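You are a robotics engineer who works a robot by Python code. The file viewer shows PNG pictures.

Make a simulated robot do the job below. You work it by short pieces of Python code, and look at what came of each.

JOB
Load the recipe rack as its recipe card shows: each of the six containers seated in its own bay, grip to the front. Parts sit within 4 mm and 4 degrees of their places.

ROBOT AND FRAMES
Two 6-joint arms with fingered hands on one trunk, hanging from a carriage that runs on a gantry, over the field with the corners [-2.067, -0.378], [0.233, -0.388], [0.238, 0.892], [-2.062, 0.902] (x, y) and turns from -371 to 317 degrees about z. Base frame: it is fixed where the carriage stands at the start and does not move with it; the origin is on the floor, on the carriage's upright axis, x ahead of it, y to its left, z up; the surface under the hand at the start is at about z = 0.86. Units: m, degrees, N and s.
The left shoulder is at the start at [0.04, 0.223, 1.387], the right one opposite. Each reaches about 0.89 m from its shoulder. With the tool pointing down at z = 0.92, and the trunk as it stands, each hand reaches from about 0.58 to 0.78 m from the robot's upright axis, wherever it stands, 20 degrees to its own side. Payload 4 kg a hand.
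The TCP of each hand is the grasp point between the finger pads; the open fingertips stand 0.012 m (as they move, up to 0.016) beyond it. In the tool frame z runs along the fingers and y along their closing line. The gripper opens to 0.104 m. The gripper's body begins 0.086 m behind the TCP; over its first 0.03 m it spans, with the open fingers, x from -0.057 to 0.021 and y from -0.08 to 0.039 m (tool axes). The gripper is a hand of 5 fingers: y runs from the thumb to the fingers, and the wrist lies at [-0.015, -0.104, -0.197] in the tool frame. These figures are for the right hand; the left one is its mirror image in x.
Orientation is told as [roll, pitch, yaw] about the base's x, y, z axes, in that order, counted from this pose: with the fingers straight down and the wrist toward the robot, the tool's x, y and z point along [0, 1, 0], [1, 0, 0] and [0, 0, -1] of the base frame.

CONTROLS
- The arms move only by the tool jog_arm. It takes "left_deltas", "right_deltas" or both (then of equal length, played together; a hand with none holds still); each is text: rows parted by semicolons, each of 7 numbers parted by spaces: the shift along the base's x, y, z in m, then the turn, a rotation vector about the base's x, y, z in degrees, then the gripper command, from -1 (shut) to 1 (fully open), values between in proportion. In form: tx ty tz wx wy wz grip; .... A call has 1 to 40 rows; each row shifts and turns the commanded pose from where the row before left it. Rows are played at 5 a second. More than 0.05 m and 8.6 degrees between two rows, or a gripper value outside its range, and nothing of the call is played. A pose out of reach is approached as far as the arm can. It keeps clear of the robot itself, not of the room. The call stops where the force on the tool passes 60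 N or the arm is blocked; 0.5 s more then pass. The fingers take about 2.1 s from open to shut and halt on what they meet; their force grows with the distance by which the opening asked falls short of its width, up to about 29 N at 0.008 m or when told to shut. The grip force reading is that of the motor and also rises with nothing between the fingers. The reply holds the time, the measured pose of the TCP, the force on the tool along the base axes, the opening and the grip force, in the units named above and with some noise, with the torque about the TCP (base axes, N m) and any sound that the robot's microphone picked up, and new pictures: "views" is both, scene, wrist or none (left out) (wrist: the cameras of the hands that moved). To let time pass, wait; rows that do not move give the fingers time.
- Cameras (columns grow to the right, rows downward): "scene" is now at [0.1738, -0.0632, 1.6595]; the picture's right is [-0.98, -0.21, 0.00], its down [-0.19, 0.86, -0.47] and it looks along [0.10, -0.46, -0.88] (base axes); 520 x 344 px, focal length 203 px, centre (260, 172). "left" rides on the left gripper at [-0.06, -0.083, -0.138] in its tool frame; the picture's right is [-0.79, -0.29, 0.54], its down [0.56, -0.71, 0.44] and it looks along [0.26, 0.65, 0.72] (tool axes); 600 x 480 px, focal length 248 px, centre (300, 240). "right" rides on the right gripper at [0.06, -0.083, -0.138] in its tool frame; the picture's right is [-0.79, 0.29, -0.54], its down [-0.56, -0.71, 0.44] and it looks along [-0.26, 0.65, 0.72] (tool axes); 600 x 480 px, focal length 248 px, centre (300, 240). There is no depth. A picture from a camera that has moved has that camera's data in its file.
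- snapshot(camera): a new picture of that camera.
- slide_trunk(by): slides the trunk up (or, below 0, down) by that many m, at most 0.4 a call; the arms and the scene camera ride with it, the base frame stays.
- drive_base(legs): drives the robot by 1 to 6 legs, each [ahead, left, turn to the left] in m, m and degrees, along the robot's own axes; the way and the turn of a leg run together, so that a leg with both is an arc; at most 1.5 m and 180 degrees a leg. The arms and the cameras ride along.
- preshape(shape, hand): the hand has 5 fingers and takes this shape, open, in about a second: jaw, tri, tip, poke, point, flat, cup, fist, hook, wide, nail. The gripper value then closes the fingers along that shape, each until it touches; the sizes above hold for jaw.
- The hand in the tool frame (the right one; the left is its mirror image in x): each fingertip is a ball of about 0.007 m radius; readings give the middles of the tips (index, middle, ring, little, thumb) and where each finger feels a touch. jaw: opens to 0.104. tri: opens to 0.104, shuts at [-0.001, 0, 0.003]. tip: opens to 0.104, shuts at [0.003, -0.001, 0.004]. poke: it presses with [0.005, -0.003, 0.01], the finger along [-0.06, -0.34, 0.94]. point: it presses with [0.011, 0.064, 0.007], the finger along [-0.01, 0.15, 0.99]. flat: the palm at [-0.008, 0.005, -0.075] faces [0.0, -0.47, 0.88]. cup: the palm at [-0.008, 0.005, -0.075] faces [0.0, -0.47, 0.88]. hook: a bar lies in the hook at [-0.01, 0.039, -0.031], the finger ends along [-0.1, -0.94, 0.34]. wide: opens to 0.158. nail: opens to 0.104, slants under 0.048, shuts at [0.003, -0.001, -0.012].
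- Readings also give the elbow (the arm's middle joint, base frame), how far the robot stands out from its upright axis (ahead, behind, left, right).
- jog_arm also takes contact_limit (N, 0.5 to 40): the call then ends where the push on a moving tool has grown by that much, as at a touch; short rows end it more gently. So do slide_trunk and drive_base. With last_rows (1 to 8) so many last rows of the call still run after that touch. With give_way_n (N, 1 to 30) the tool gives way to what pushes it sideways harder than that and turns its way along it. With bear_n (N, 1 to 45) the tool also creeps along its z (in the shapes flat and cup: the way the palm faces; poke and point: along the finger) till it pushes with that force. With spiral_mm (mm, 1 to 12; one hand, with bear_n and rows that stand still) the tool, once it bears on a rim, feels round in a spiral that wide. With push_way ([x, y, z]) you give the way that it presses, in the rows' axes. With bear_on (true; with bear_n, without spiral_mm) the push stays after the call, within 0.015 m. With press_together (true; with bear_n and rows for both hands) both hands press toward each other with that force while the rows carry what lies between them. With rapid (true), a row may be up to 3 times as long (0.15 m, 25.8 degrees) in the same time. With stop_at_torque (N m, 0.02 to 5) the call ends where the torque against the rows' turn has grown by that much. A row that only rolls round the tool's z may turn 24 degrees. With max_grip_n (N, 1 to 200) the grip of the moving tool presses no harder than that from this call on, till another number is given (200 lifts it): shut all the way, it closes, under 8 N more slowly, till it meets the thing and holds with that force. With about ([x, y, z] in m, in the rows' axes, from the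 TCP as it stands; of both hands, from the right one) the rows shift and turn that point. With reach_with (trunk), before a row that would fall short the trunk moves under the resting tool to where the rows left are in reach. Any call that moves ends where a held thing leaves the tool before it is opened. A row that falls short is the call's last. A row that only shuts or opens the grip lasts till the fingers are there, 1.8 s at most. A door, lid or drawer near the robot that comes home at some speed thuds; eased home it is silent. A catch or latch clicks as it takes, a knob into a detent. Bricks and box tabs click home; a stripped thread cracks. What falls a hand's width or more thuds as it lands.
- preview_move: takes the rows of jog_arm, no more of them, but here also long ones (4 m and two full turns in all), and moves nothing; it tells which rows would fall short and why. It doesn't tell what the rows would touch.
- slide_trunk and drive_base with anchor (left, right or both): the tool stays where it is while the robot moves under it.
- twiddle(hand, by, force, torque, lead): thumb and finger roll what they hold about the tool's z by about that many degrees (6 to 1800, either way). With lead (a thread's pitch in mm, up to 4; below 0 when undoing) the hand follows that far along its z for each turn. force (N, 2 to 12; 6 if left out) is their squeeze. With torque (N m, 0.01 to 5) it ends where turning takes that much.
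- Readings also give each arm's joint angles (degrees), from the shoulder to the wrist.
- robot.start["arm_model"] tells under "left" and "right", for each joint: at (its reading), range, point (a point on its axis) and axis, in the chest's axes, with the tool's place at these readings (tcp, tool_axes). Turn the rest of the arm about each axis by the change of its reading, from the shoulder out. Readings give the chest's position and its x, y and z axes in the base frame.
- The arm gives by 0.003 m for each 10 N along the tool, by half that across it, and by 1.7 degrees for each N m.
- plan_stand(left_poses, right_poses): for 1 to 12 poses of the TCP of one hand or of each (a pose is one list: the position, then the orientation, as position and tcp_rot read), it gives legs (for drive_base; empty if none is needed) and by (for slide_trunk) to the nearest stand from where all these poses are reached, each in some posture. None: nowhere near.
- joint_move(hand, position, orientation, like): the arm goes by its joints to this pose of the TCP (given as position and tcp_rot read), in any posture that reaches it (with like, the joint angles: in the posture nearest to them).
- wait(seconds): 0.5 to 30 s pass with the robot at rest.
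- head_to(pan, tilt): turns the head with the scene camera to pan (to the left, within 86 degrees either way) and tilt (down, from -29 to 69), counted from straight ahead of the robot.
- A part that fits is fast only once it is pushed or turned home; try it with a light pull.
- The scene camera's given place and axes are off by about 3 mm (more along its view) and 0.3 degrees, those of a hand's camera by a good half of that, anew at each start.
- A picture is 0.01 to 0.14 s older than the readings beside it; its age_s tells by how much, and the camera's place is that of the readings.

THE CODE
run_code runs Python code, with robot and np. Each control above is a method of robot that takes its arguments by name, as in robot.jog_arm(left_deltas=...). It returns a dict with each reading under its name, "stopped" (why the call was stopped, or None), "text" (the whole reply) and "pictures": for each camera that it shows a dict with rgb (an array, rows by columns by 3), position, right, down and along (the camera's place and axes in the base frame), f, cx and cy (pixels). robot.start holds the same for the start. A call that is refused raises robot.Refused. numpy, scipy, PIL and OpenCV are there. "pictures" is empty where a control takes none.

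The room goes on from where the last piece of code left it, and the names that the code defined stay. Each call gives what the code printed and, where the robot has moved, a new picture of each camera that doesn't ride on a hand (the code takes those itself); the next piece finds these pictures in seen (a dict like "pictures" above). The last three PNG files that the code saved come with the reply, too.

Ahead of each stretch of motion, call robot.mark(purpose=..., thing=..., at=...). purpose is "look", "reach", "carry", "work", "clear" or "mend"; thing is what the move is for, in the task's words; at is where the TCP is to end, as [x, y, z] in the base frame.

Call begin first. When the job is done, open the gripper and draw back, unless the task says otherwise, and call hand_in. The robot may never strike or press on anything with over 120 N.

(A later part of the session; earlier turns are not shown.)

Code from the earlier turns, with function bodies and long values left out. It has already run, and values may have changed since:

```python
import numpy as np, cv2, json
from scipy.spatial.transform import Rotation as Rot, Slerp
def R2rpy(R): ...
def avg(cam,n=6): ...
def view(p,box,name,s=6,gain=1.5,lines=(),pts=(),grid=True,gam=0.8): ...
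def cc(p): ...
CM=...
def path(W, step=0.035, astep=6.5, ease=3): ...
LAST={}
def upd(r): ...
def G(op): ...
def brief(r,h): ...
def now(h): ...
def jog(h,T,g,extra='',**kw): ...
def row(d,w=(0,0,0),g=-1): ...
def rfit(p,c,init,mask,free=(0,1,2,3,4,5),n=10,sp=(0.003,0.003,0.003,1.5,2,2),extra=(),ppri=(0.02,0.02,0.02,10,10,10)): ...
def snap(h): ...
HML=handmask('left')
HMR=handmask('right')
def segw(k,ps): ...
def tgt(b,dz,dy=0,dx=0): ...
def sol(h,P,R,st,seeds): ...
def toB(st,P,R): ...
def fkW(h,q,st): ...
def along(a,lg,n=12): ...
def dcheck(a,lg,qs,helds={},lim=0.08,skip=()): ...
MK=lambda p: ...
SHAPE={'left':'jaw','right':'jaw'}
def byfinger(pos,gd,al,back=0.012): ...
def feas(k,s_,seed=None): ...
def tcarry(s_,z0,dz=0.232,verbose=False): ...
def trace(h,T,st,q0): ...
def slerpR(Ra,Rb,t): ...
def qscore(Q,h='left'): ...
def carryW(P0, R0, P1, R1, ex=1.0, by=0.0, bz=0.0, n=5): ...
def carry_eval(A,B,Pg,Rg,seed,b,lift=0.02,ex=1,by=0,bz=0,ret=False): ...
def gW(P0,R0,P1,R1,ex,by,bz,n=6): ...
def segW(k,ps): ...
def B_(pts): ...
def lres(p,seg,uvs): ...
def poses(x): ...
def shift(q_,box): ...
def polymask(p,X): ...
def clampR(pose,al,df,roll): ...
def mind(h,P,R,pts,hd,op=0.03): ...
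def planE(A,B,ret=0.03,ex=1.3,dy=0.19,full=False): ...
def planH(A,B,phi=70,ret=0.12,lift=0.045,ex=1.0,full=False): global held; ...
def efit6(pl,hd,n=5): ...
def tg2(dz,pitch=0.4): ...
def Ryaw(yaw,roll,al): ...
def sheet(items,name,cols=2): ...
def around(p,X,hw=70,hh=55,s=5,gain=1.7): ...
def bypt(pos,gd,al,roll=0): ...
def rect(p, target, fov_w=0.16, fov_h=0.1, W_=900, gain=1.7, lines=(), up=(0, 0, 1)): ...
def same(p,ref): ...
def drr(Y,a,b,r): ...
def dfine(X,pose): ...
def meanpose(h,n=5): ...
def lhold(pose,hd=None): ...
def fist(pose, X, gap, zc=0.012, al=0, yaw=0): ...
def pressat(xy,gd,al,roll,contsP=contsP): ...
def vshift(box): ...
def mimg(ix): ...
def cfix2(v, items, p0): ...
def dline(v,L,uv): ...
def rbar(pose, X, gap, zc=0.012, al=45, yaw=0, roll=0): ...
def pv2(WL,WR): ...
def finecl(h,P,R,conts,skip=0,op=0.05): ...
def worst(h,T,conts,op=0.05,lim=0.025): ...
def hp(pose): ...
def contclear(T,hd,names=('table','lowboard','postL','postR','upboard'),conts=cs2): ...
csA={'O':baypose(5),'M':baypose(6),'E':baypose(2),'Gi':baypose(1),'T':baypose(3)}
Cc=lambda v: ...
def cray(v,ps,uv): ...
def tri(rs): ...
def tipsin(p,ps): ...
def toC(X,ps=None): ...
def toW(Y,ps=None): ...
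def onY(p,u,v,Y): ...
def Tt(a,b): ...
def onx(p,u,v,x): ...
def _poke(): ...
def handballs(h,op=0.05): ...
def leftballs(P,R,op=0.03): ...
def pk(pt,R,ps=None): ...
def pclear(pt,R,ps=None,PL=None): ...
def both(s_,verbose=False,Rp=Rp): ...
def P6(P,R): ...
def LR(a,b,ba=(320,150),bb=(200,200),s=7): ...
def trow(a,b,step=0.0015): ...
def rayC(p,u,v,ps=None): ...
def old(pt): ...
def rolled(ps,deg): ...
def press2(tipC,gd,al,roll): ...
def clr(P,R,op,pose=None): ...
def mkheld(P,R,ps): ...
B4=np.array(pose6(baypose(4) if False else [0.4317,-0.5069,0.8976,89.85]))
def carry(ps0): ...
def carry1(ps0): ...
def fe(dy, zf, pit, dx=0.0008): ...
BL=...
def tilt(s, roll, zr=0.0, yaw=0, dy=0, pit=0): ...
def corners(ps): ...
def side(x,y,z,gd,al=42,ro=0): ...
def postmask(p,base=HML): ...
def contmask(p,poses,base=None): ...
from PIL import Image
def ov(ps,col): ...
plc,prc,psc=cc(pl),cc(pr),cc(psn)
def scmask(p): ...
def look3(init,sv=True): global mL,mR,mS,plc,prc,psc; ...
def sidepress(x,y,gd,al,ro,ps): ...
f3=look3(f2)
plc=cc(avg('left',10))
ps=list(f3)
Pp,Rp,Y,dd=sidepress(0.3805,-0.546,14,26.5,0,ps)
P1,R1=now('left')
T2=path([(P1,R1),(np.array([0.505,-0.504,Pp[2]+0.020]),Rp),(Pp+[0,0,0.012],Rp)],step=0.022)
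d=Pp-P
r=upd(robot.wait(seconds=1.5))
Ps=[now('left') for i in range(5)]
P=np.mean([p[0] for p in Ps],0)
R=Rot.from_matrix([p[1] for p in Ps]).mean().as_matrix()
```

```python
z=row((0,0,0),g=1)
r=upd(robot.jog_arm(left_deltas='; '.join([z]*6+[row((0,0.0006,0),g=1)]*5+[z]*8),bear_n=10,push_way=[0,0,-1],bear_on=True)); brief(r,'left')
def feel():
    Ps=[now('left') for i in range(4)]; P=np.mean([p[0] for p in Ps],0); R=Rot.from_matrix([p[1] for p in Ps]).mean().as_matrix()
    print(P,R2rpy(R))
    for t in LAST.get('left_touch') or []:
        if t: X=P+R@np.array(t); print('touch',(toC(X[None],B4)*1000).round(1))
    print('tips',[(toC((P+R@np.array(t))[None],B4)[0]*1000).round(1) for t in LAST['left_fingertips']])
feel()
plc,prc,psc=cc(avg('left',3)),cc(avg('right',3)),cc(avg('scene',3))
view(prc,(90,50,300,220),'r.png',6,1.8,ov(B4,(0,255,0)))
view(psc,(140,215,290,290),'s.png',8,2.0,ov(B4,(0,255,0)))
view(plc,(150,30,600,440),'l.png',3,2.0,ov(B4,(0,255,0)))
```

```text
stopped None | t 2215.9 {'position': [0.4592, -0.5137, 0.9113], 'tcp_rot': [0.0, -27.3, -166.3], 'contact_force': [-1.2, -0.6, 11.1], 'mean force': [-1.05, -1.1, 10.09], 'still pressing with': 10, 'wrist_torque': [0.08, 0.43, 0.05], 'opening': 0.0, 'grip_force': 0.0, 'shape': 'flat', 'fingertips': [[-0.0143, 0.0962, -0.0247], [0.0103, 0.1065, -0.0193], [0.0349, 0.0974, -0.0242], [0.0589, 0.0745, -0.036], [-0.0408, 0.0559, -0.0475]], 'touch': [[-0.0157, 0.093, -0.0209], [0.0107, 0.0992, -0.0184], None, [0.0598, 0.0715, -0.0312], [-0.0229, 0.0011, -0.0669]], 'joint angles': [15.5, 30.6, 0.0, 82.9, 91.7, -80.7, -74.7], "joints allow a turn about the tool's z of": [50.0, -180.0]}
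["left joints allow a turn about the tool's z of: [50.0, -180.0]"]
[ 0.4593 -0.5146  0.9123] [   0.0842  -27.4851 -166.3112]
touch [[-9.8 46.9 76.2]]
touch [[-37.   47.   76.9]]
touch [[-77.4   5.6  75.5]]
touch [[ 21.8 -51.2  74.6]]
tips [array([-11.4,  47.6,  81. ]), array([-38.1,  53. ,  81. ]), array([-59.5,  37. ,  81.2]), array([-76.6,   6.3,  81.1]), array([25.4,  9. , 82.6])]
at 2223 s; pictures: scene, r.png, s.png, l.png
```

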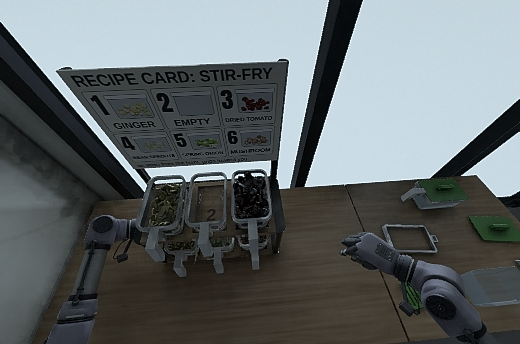

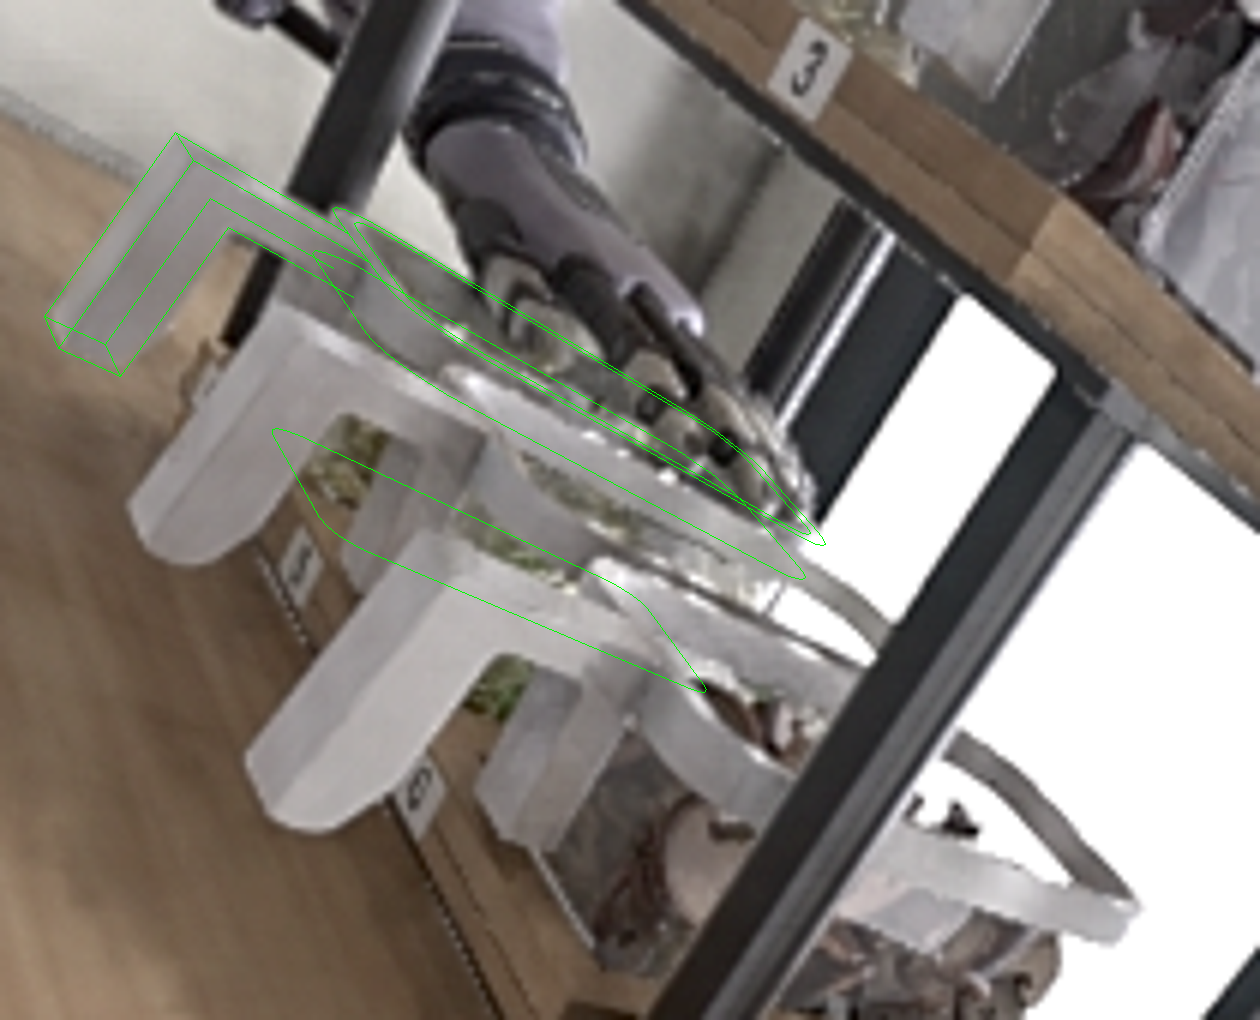

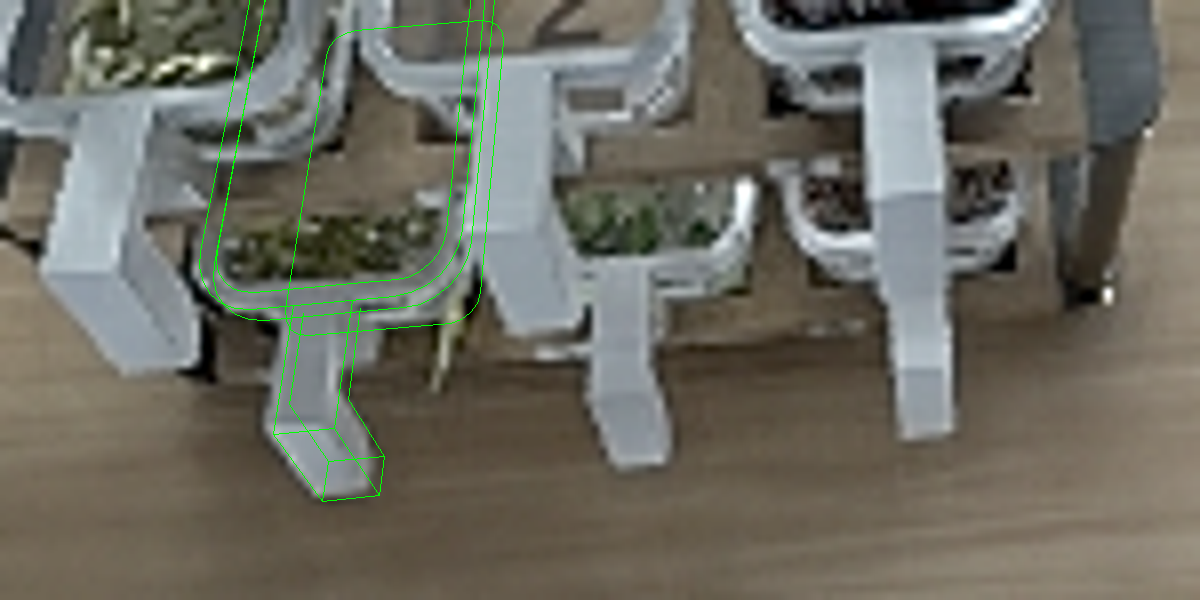

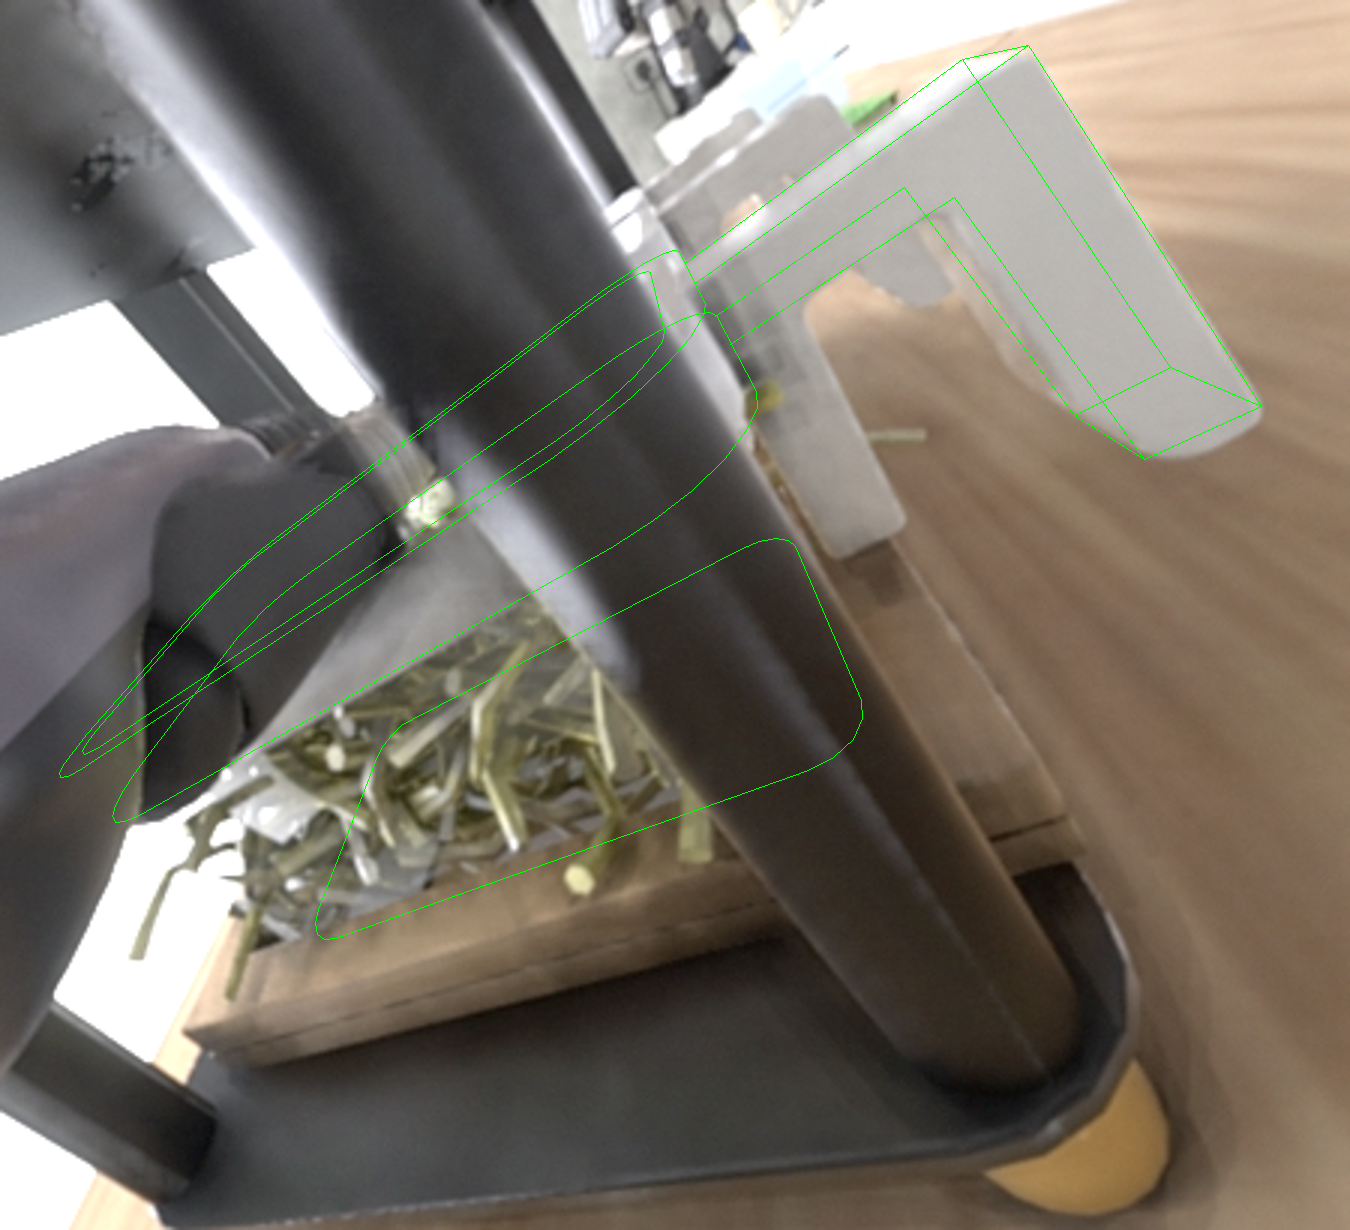

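```python
robot.mark(purpose="clear",thing="bean sprouts container",at=[0.462,-0.513,0.932])
r=upd(robot.jog_arm(left_deltas='; '.join([row((0,0,0.001),g=1)]*4+[row((0,0,0.003),g=1)]*2+[row((0,0,0.005),g=1)]*2+[row((0,0,0.003),g=1)]))); brief(r,'left')
plc,prc,psc=cc(avg('left',5)),cc(avg('right',5)),cc(avg('scene',5))
view(prc,(90,50,300,220),'r.png',6,1.8,ov(B4,(0,255,0)))
view(psc,(140,215,290,290),'s.png',8,2.0,ov(B4,(0,255,0)))
view(plc,(150,30,600,440),'l.png',3,2.0,ov(B4,(0,255,0)))
```

```text
stopped None | t 2226.1 {'position': [0.461, -0.5127, 0.9311], 'tcp_rot': [0.3, -26.2, -166.2], 'contact_force': [0.1, -0.4, 0.1], 'wrist_torque': [-0.02, 0.01, 0.0], 'opening': 0.0958, 'grip_force': 0.1, 'shape': 'flat', 'fingertips': [[-0.0153, 0.0952, -0.023], [0.0103, 0.1065, -0.0193], [0.0349, 0.0974, -0.0242], [0.0589, 0.0745, -0.036], [-0.0408, 0.0559, -0.0475]], 'joint angles': [14.7, 32.2, 0.0, 87.4, 91.5, -80.3, -70.9], "joints allow a turn about the tool's z of": [50.0, -170.0]}
["left joints allow a turn about the tool's z of: [50.0, -170.0]"]
at 2235 s; pictures: scene, r.png, s.png, l.png
```

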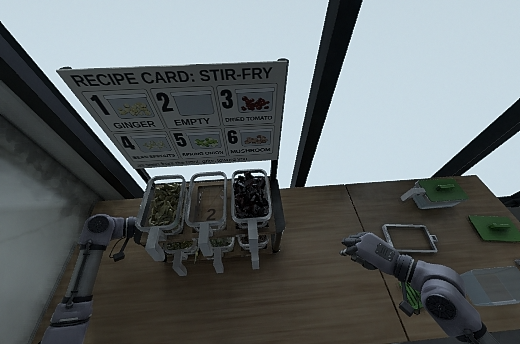

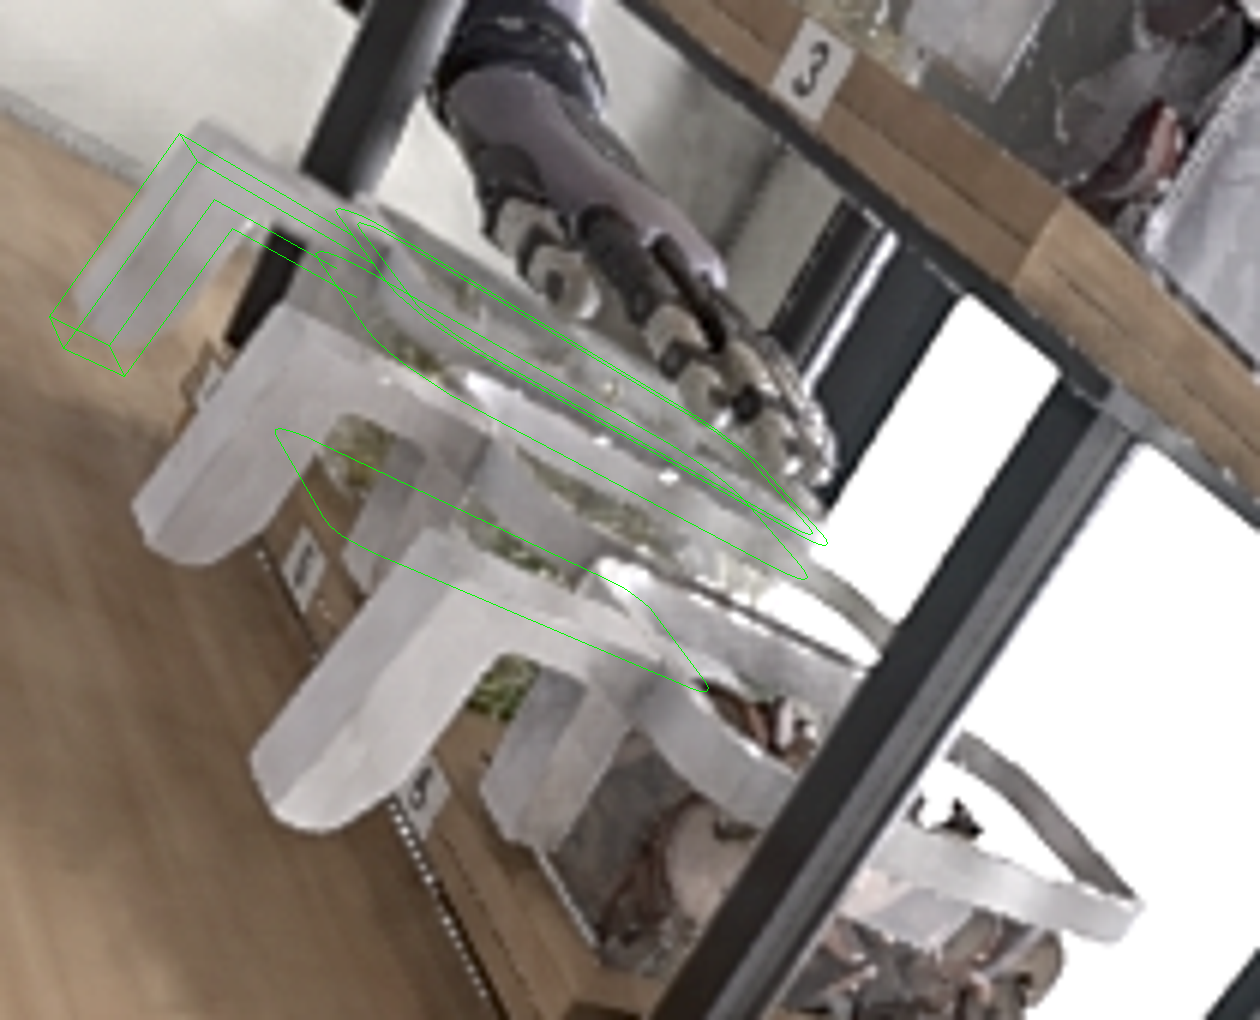

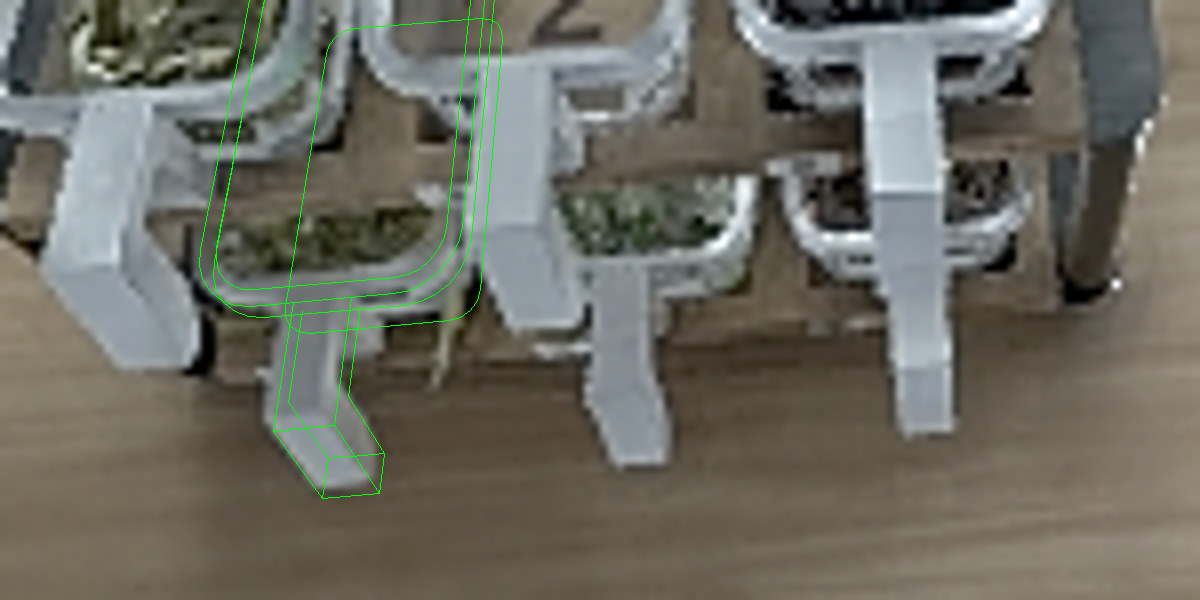

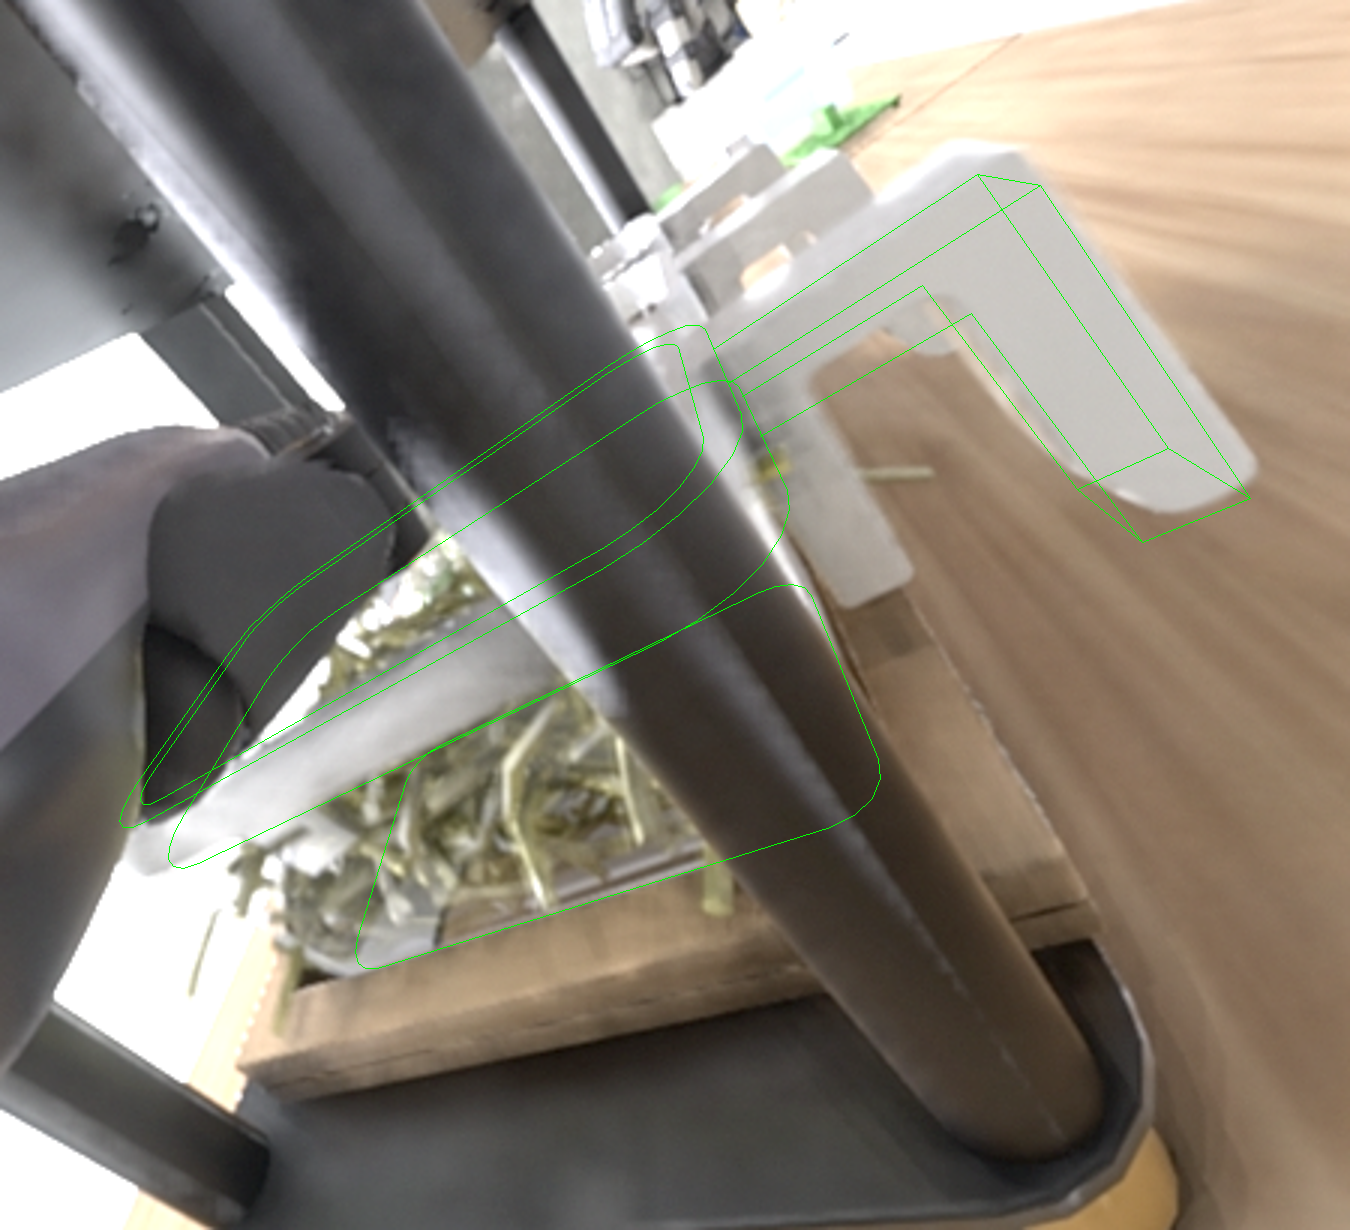

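```python
ims=[]
for i in range(6):
    p=cc(snap('left')); view(p,(150,30,600,440),'t.png',2,2.0,ov(B4,(0,255,0))); ims.append(Image.open('t.png').copy().resize((675,615)))
    q=cc(snap('right'))
    f=rfit(p,'sprout',[0.432,-0.508,0.901,89.5,0,1],postmask(p)|HML,n=6,extra=[(q,'sprout',contmask(q,[csA['O'],csA['M']],HMR))],ppri=(0.002,0.02,0.02,10,10,10)); corners(f)
W=Image.new('RGB',(675*3,615*2))
for i,m in enumerate(ims): W.paste(m,((i%3)*675,(i//3)*615))
W.save('t.png')
view(q,(90,50,300,220),'r.png',6,1.8,ov(B4,(0,255,0)))
view(p,(150,30,600,440),'l.png',3,2.0,ov(f,(255,0,0)))
```

```text
fit sprout [ 0.4352 -0.5068  0.9    89.36    0.2037  3.7769] score 44
FR FL BR BL [array([4.2, 0.4, 4.9]), array([ 4. , -0.3, -0.6]), array([3. , 0.4, 5.4]), array([ 2.8, -0.3, -0.1])]
  fit sprout [ 0.4351 -0.507   0.9    88.8771  0.2621  3.7246] score 47
FR FL BR BL [array([4.7, 0.6, 4.8]), array([ 4.5, -0.9, -0.6]), array([2.3, 0.6, 5.5]), array([ 2.1, -0.8,  0. ])]
  fit sprout [ 0.4352 -0.5084  0.9001 89.8859  0.2837  4.2874] score 42
FR FL BR BL [array([ 3.6, -1.5,  5.3]), array([ 3.4, -1.5, -1. ]), array([ 3.7, -1.5,  6. ]), array([ 3.5, -1.5, -0.3])]
  fit sprout [ 0.4354 -0.5065  0.8999 88.9976  0.2948  3.6766] score 47
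FR FL BR BL [array([4.8, 1. , 4.6]), array([ 4.7, -0.3, -0.8]), array([2.7, 1. , 5.4]), array([ 2.5, -0.3, -0. ])]
  fit sprout [ 0.4356 -0.5065  0.8999 89.1013  0.2285  3.5996] score 51
FR FL BR BL [array([4.9, 0.9, 4.6]), array([ 4.7, -0.2, -0.6]), array([3.1, 1. , 5.2]), array([ 2.9, -0.2, -0.1])]
  fit sprout [ 0.4311 -0.5065  0.8995 92.4024 -0.1197  2.1561] score 41
FR FL BR BL [array([-3.7, -1.6,  3.6]), array([-3.8,  2.2,  0.4]), array([ 2.6, -1.4,  3.3]), array([2.5, 2.3, 0.1])]
at 2257 s; pictures: r.png, l.png
```

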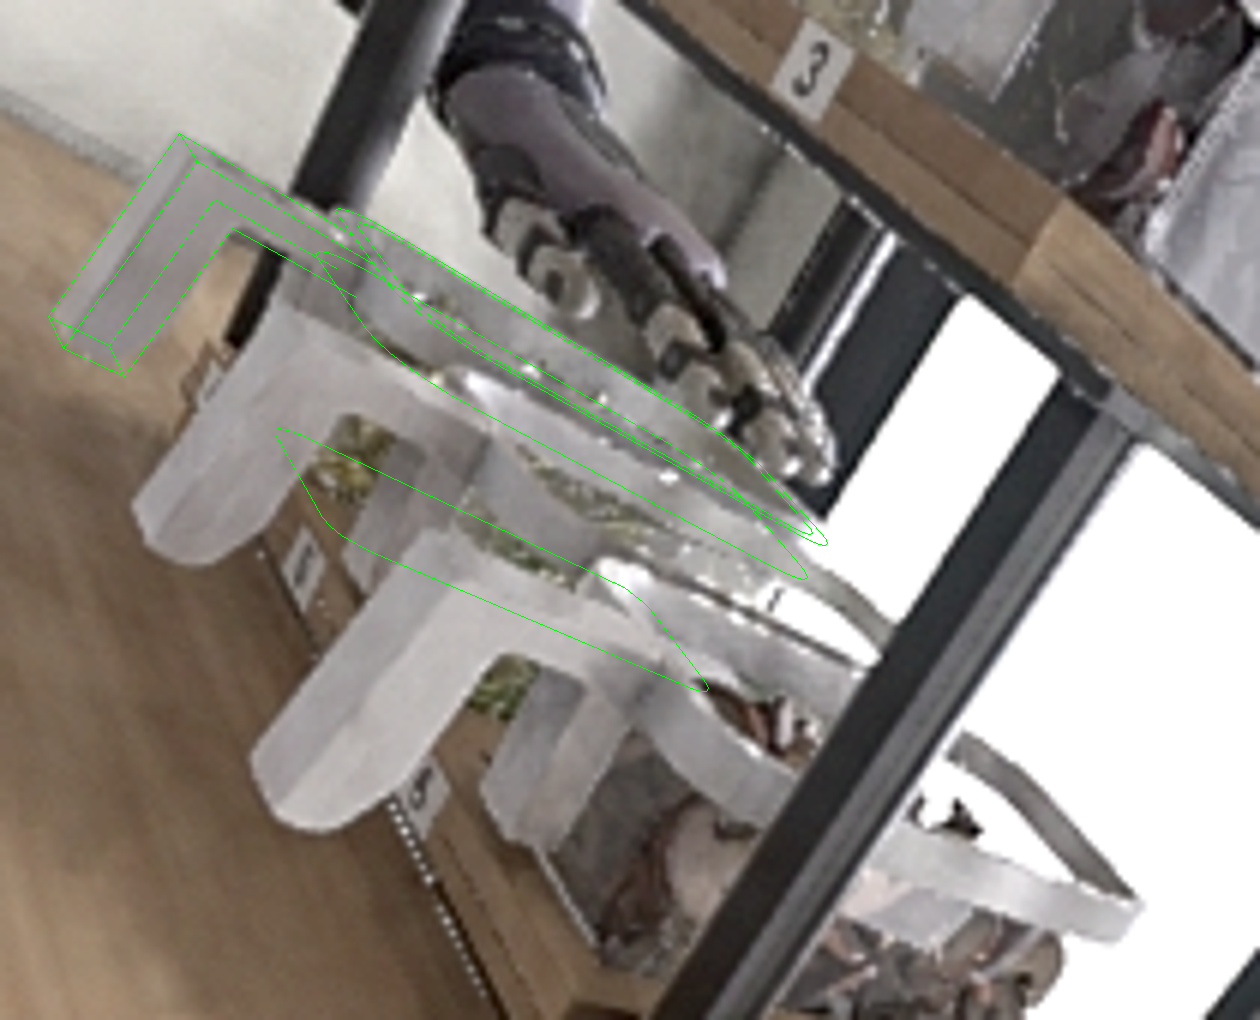

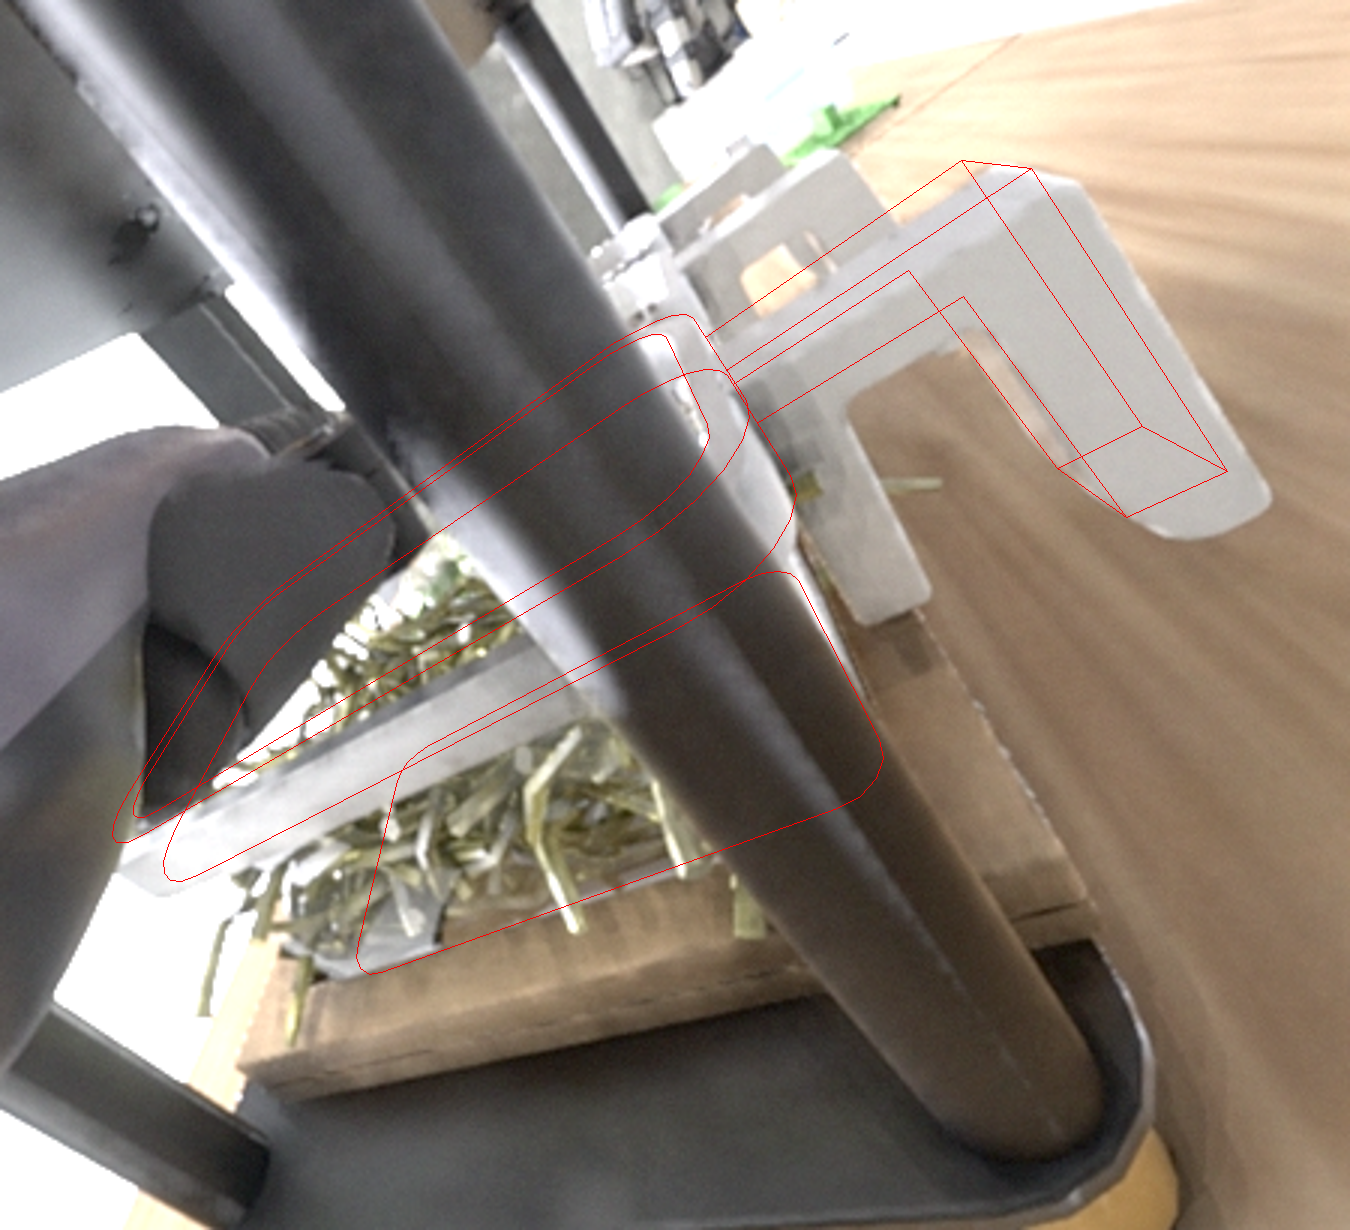

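View t.png

```text
The path t.png is not an absolute path, it should start with `/`. Maybe you meant /t.png?
```

```python
W.save('t2.png')
psc=cc(avg('scene',5))
view(psc,(140,215,290,290),'s.png',8,2.0,ov(B4,(0,255,0)))
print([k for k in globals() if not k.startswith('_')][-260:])
```

```text
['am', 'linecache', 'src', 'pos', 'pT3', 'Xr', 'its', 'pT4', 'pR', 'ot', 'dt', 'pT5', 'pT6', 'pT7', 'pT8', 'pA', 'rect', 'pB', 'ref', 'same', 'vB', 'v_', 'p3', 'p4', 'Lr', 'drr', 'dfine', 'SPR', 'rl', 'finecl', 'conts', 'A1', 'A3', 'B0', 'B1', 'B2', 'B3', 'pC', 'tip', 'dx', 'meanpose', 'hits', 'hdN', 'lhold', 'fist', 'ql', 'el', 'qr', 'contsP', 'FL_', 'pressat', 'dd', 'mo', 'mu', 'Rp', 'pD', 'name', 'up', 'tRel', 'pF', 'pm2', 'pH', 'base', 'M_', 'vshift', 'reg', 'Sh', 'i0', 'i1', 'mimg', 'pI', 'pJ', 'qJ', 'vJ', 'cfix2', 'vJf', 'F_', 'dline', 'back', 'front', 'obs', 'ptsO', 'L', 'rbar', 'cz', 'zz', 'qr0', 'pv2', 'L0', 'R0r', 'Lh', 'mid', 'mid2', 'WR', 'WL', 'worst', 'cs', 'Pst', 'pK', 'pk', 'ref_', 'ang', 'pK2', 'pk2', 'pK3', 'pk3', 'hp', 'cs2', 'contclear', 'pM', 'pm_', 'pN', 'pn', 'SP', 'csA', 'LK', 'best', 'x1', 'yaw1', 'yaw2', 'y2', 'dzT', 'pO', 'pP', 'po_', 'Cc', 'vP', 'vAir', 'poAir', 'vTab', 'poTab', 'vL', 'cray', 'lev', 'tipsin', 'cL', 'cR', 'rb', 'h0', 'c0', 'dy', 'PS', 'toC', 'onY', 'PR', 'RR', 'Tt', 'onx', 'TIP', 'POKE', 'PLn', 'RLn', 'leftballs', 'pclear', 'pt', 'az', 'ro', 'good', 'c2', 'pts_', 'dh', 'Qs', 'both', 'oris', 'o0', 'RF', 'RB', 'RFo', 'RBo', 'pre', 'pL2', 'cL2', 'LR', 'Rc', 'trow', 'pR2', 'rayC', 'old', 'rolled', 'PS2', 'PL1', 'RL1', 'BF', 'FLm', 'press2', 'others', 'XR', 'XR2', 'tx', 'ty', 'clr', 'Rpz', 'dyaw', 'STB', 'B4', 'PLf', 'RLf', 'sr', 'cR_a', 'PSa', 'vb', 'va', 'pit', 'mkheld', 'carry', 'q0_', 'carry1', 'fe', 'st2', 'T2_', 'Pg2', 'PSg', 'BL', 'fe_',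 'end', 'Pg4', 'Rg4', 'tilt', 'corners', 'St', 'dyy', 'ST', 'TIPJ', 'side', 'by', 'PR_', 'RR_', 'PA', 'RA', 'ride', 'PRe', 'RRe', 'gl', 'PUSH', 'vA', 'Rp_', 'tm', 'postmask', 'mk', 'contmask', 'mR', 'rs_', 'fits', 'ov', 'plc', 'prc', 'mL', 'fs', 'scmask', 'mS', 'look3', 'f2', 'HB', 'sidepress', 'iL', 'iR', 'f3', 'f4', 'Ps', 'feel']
at 2264 s; pictures: s.png
```

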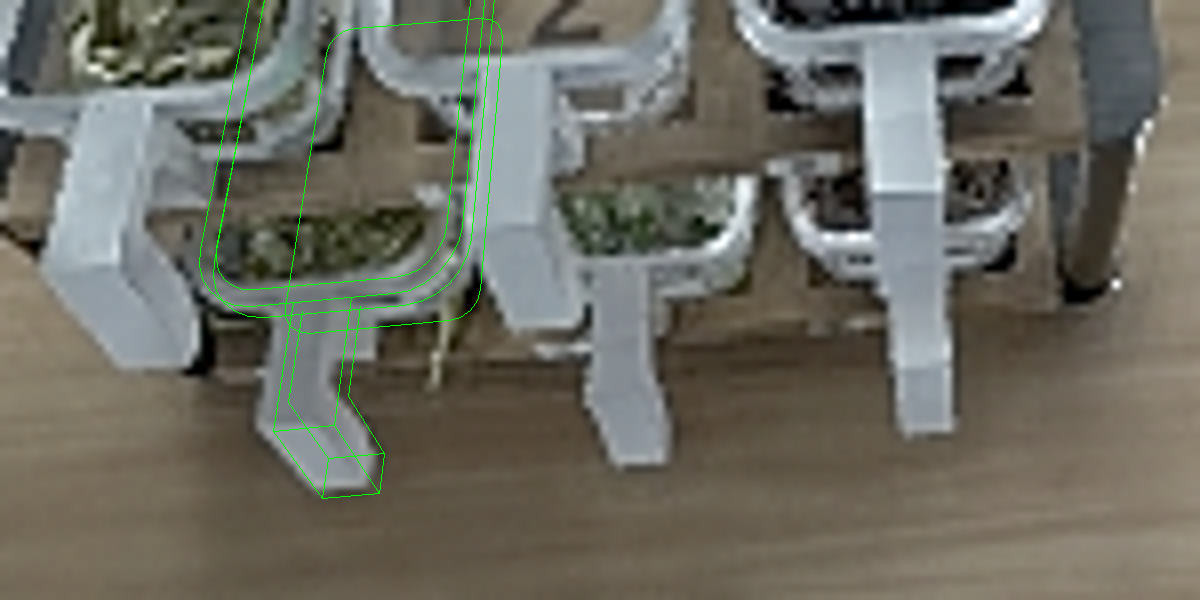

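```python
robot.mark(purpose="mend",thing="bean sprouts container",at=[0.457,-0.5145,0.912])
P,R=now('left'); d=np.array([0.4655,-0.5145,0.921])-P
r=upd(robot.jog_arm(left_deltas='; '.join([row(d/3,g=1)]*3+[row((-0.0007,0,-0.0015),g=1)]*7),contact_limit=4)); brief(r,'left')
z=row((0,0,0),g=1)
P,R=now('left'); dx=0.4572-P[0]; print(dx)
r=upd(robot.jog_arm(left_deltas='; '.join([z]*5+[row((dx/8,0,0),g=1)]*8+[z]*4),bear_n=14,push_way=[0,0,-1],bear_on=True)); brief(r,'left')
feel()
def q3():
    global plc,prc,psc
    plc,prc,psc=cc(snap('left')),cc(snap('right')),cc(avg('scene',2))
    view(prc,(90,50,300,220),'r.png',6,1.8,ov(B4,(0,255,0)))
    view(psc,(140,215,290,290),'s.png',8,2.0,ov(B4,(0,255,0)))
    view(plc,(150,30,600,440),'l.png',3,2.0,ov(B4,(0,255,0)))
q3()
```

```text
stopped None | t 2267.5 {'position': [0.461, -0.5153, 0.9134], 'tcp_rot': [0.4, -26.8, -166.2], 'contact_force': [0.7, -0.6, 3.6], 'wrist_torque': [-0.06, 0.24, 0.03], 'opening': 0.0, 'grip_force': 0.1, 'shape': 'flat', 'fingertips': [[-0.0151, 0.098, -0.0253], [0.0093, 0.1069, -0.0201], [0.0357, 0.0974, -0.0252], [0.0589, 0.0745, -0.036], [-0.0408, 0.0559, -0.0475]], 'touch': [[-0.0155, 0.0924, -0.0222], [0.0115, 0.0978, -0.019], [0.0352, 0.0986, -0.0186], None, None], 'joint angles': [15.5, 30.7, 0.0, 83.7, 91.0, -80.4, -74.1], "joints allow a turn about the tool's z of": [50.0, -180.0]}
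["left joints allow a turn about the tool's z of: [50.0, -180.0]"]
-0.0017039703975853526
stopped None | t 2272.4 {'position': [0.4583, -0.5174, 0.9096], 'tcp_rot': [0.5, -27.2, -166.2], 'contact_force': [-1.0, 0.8, 12.8], 'mean force': [-0.76, 1.52, 13.27], 'still pressing with': 14, 'wrist_torque': [0.05, 0.35, -0.1], 'opening': 0.0, 'grip_force': 0.1, 'shape': 'flat', 'fingertips': [[-0.0152, 0.0961, -0.0251], [0.0097, 0.1073, -0.0203], [0.0348, 0.0972, -0.0237], [0.0596, 0.0756, -0.0366], [-0.0379, 0.0589, -0.047]], 'touch': [[-0.0153, 0.0938, -0.0217], None, [0.0347, 0.0979, -0.019], None, [-0.0201, 0.0009, -0.0692]], 'joint angles': [15.6, 30.3, 0.0, 82.8, 91.2, -80.3, -75.0], "joints allow a turn about the tool's z of": [50.0, -180.0]}
["left joints allow a turn about the tool's z of: [50.0, -180.0]"]
[ 0.4575 -0.5167  0.9109] [   0.3477  -27.2942 -166.3896]
touch [[-12.2  49.2  75.5]]
touch [[-61.9  41.9  75.3]]
touch [[ 17.6 -50.9  75.1]]
tips [array([-12.4,  49.6,  79.6]), array([-39.4,  55.4,  80.6]), array([-61.3,  39.2,  79.1]), array([-79.3,   8.8,  80.8]), array([20.1, 13.3, 81.9])]
at 2277 s; pictures: scene, r.png, s.png, l.png
```

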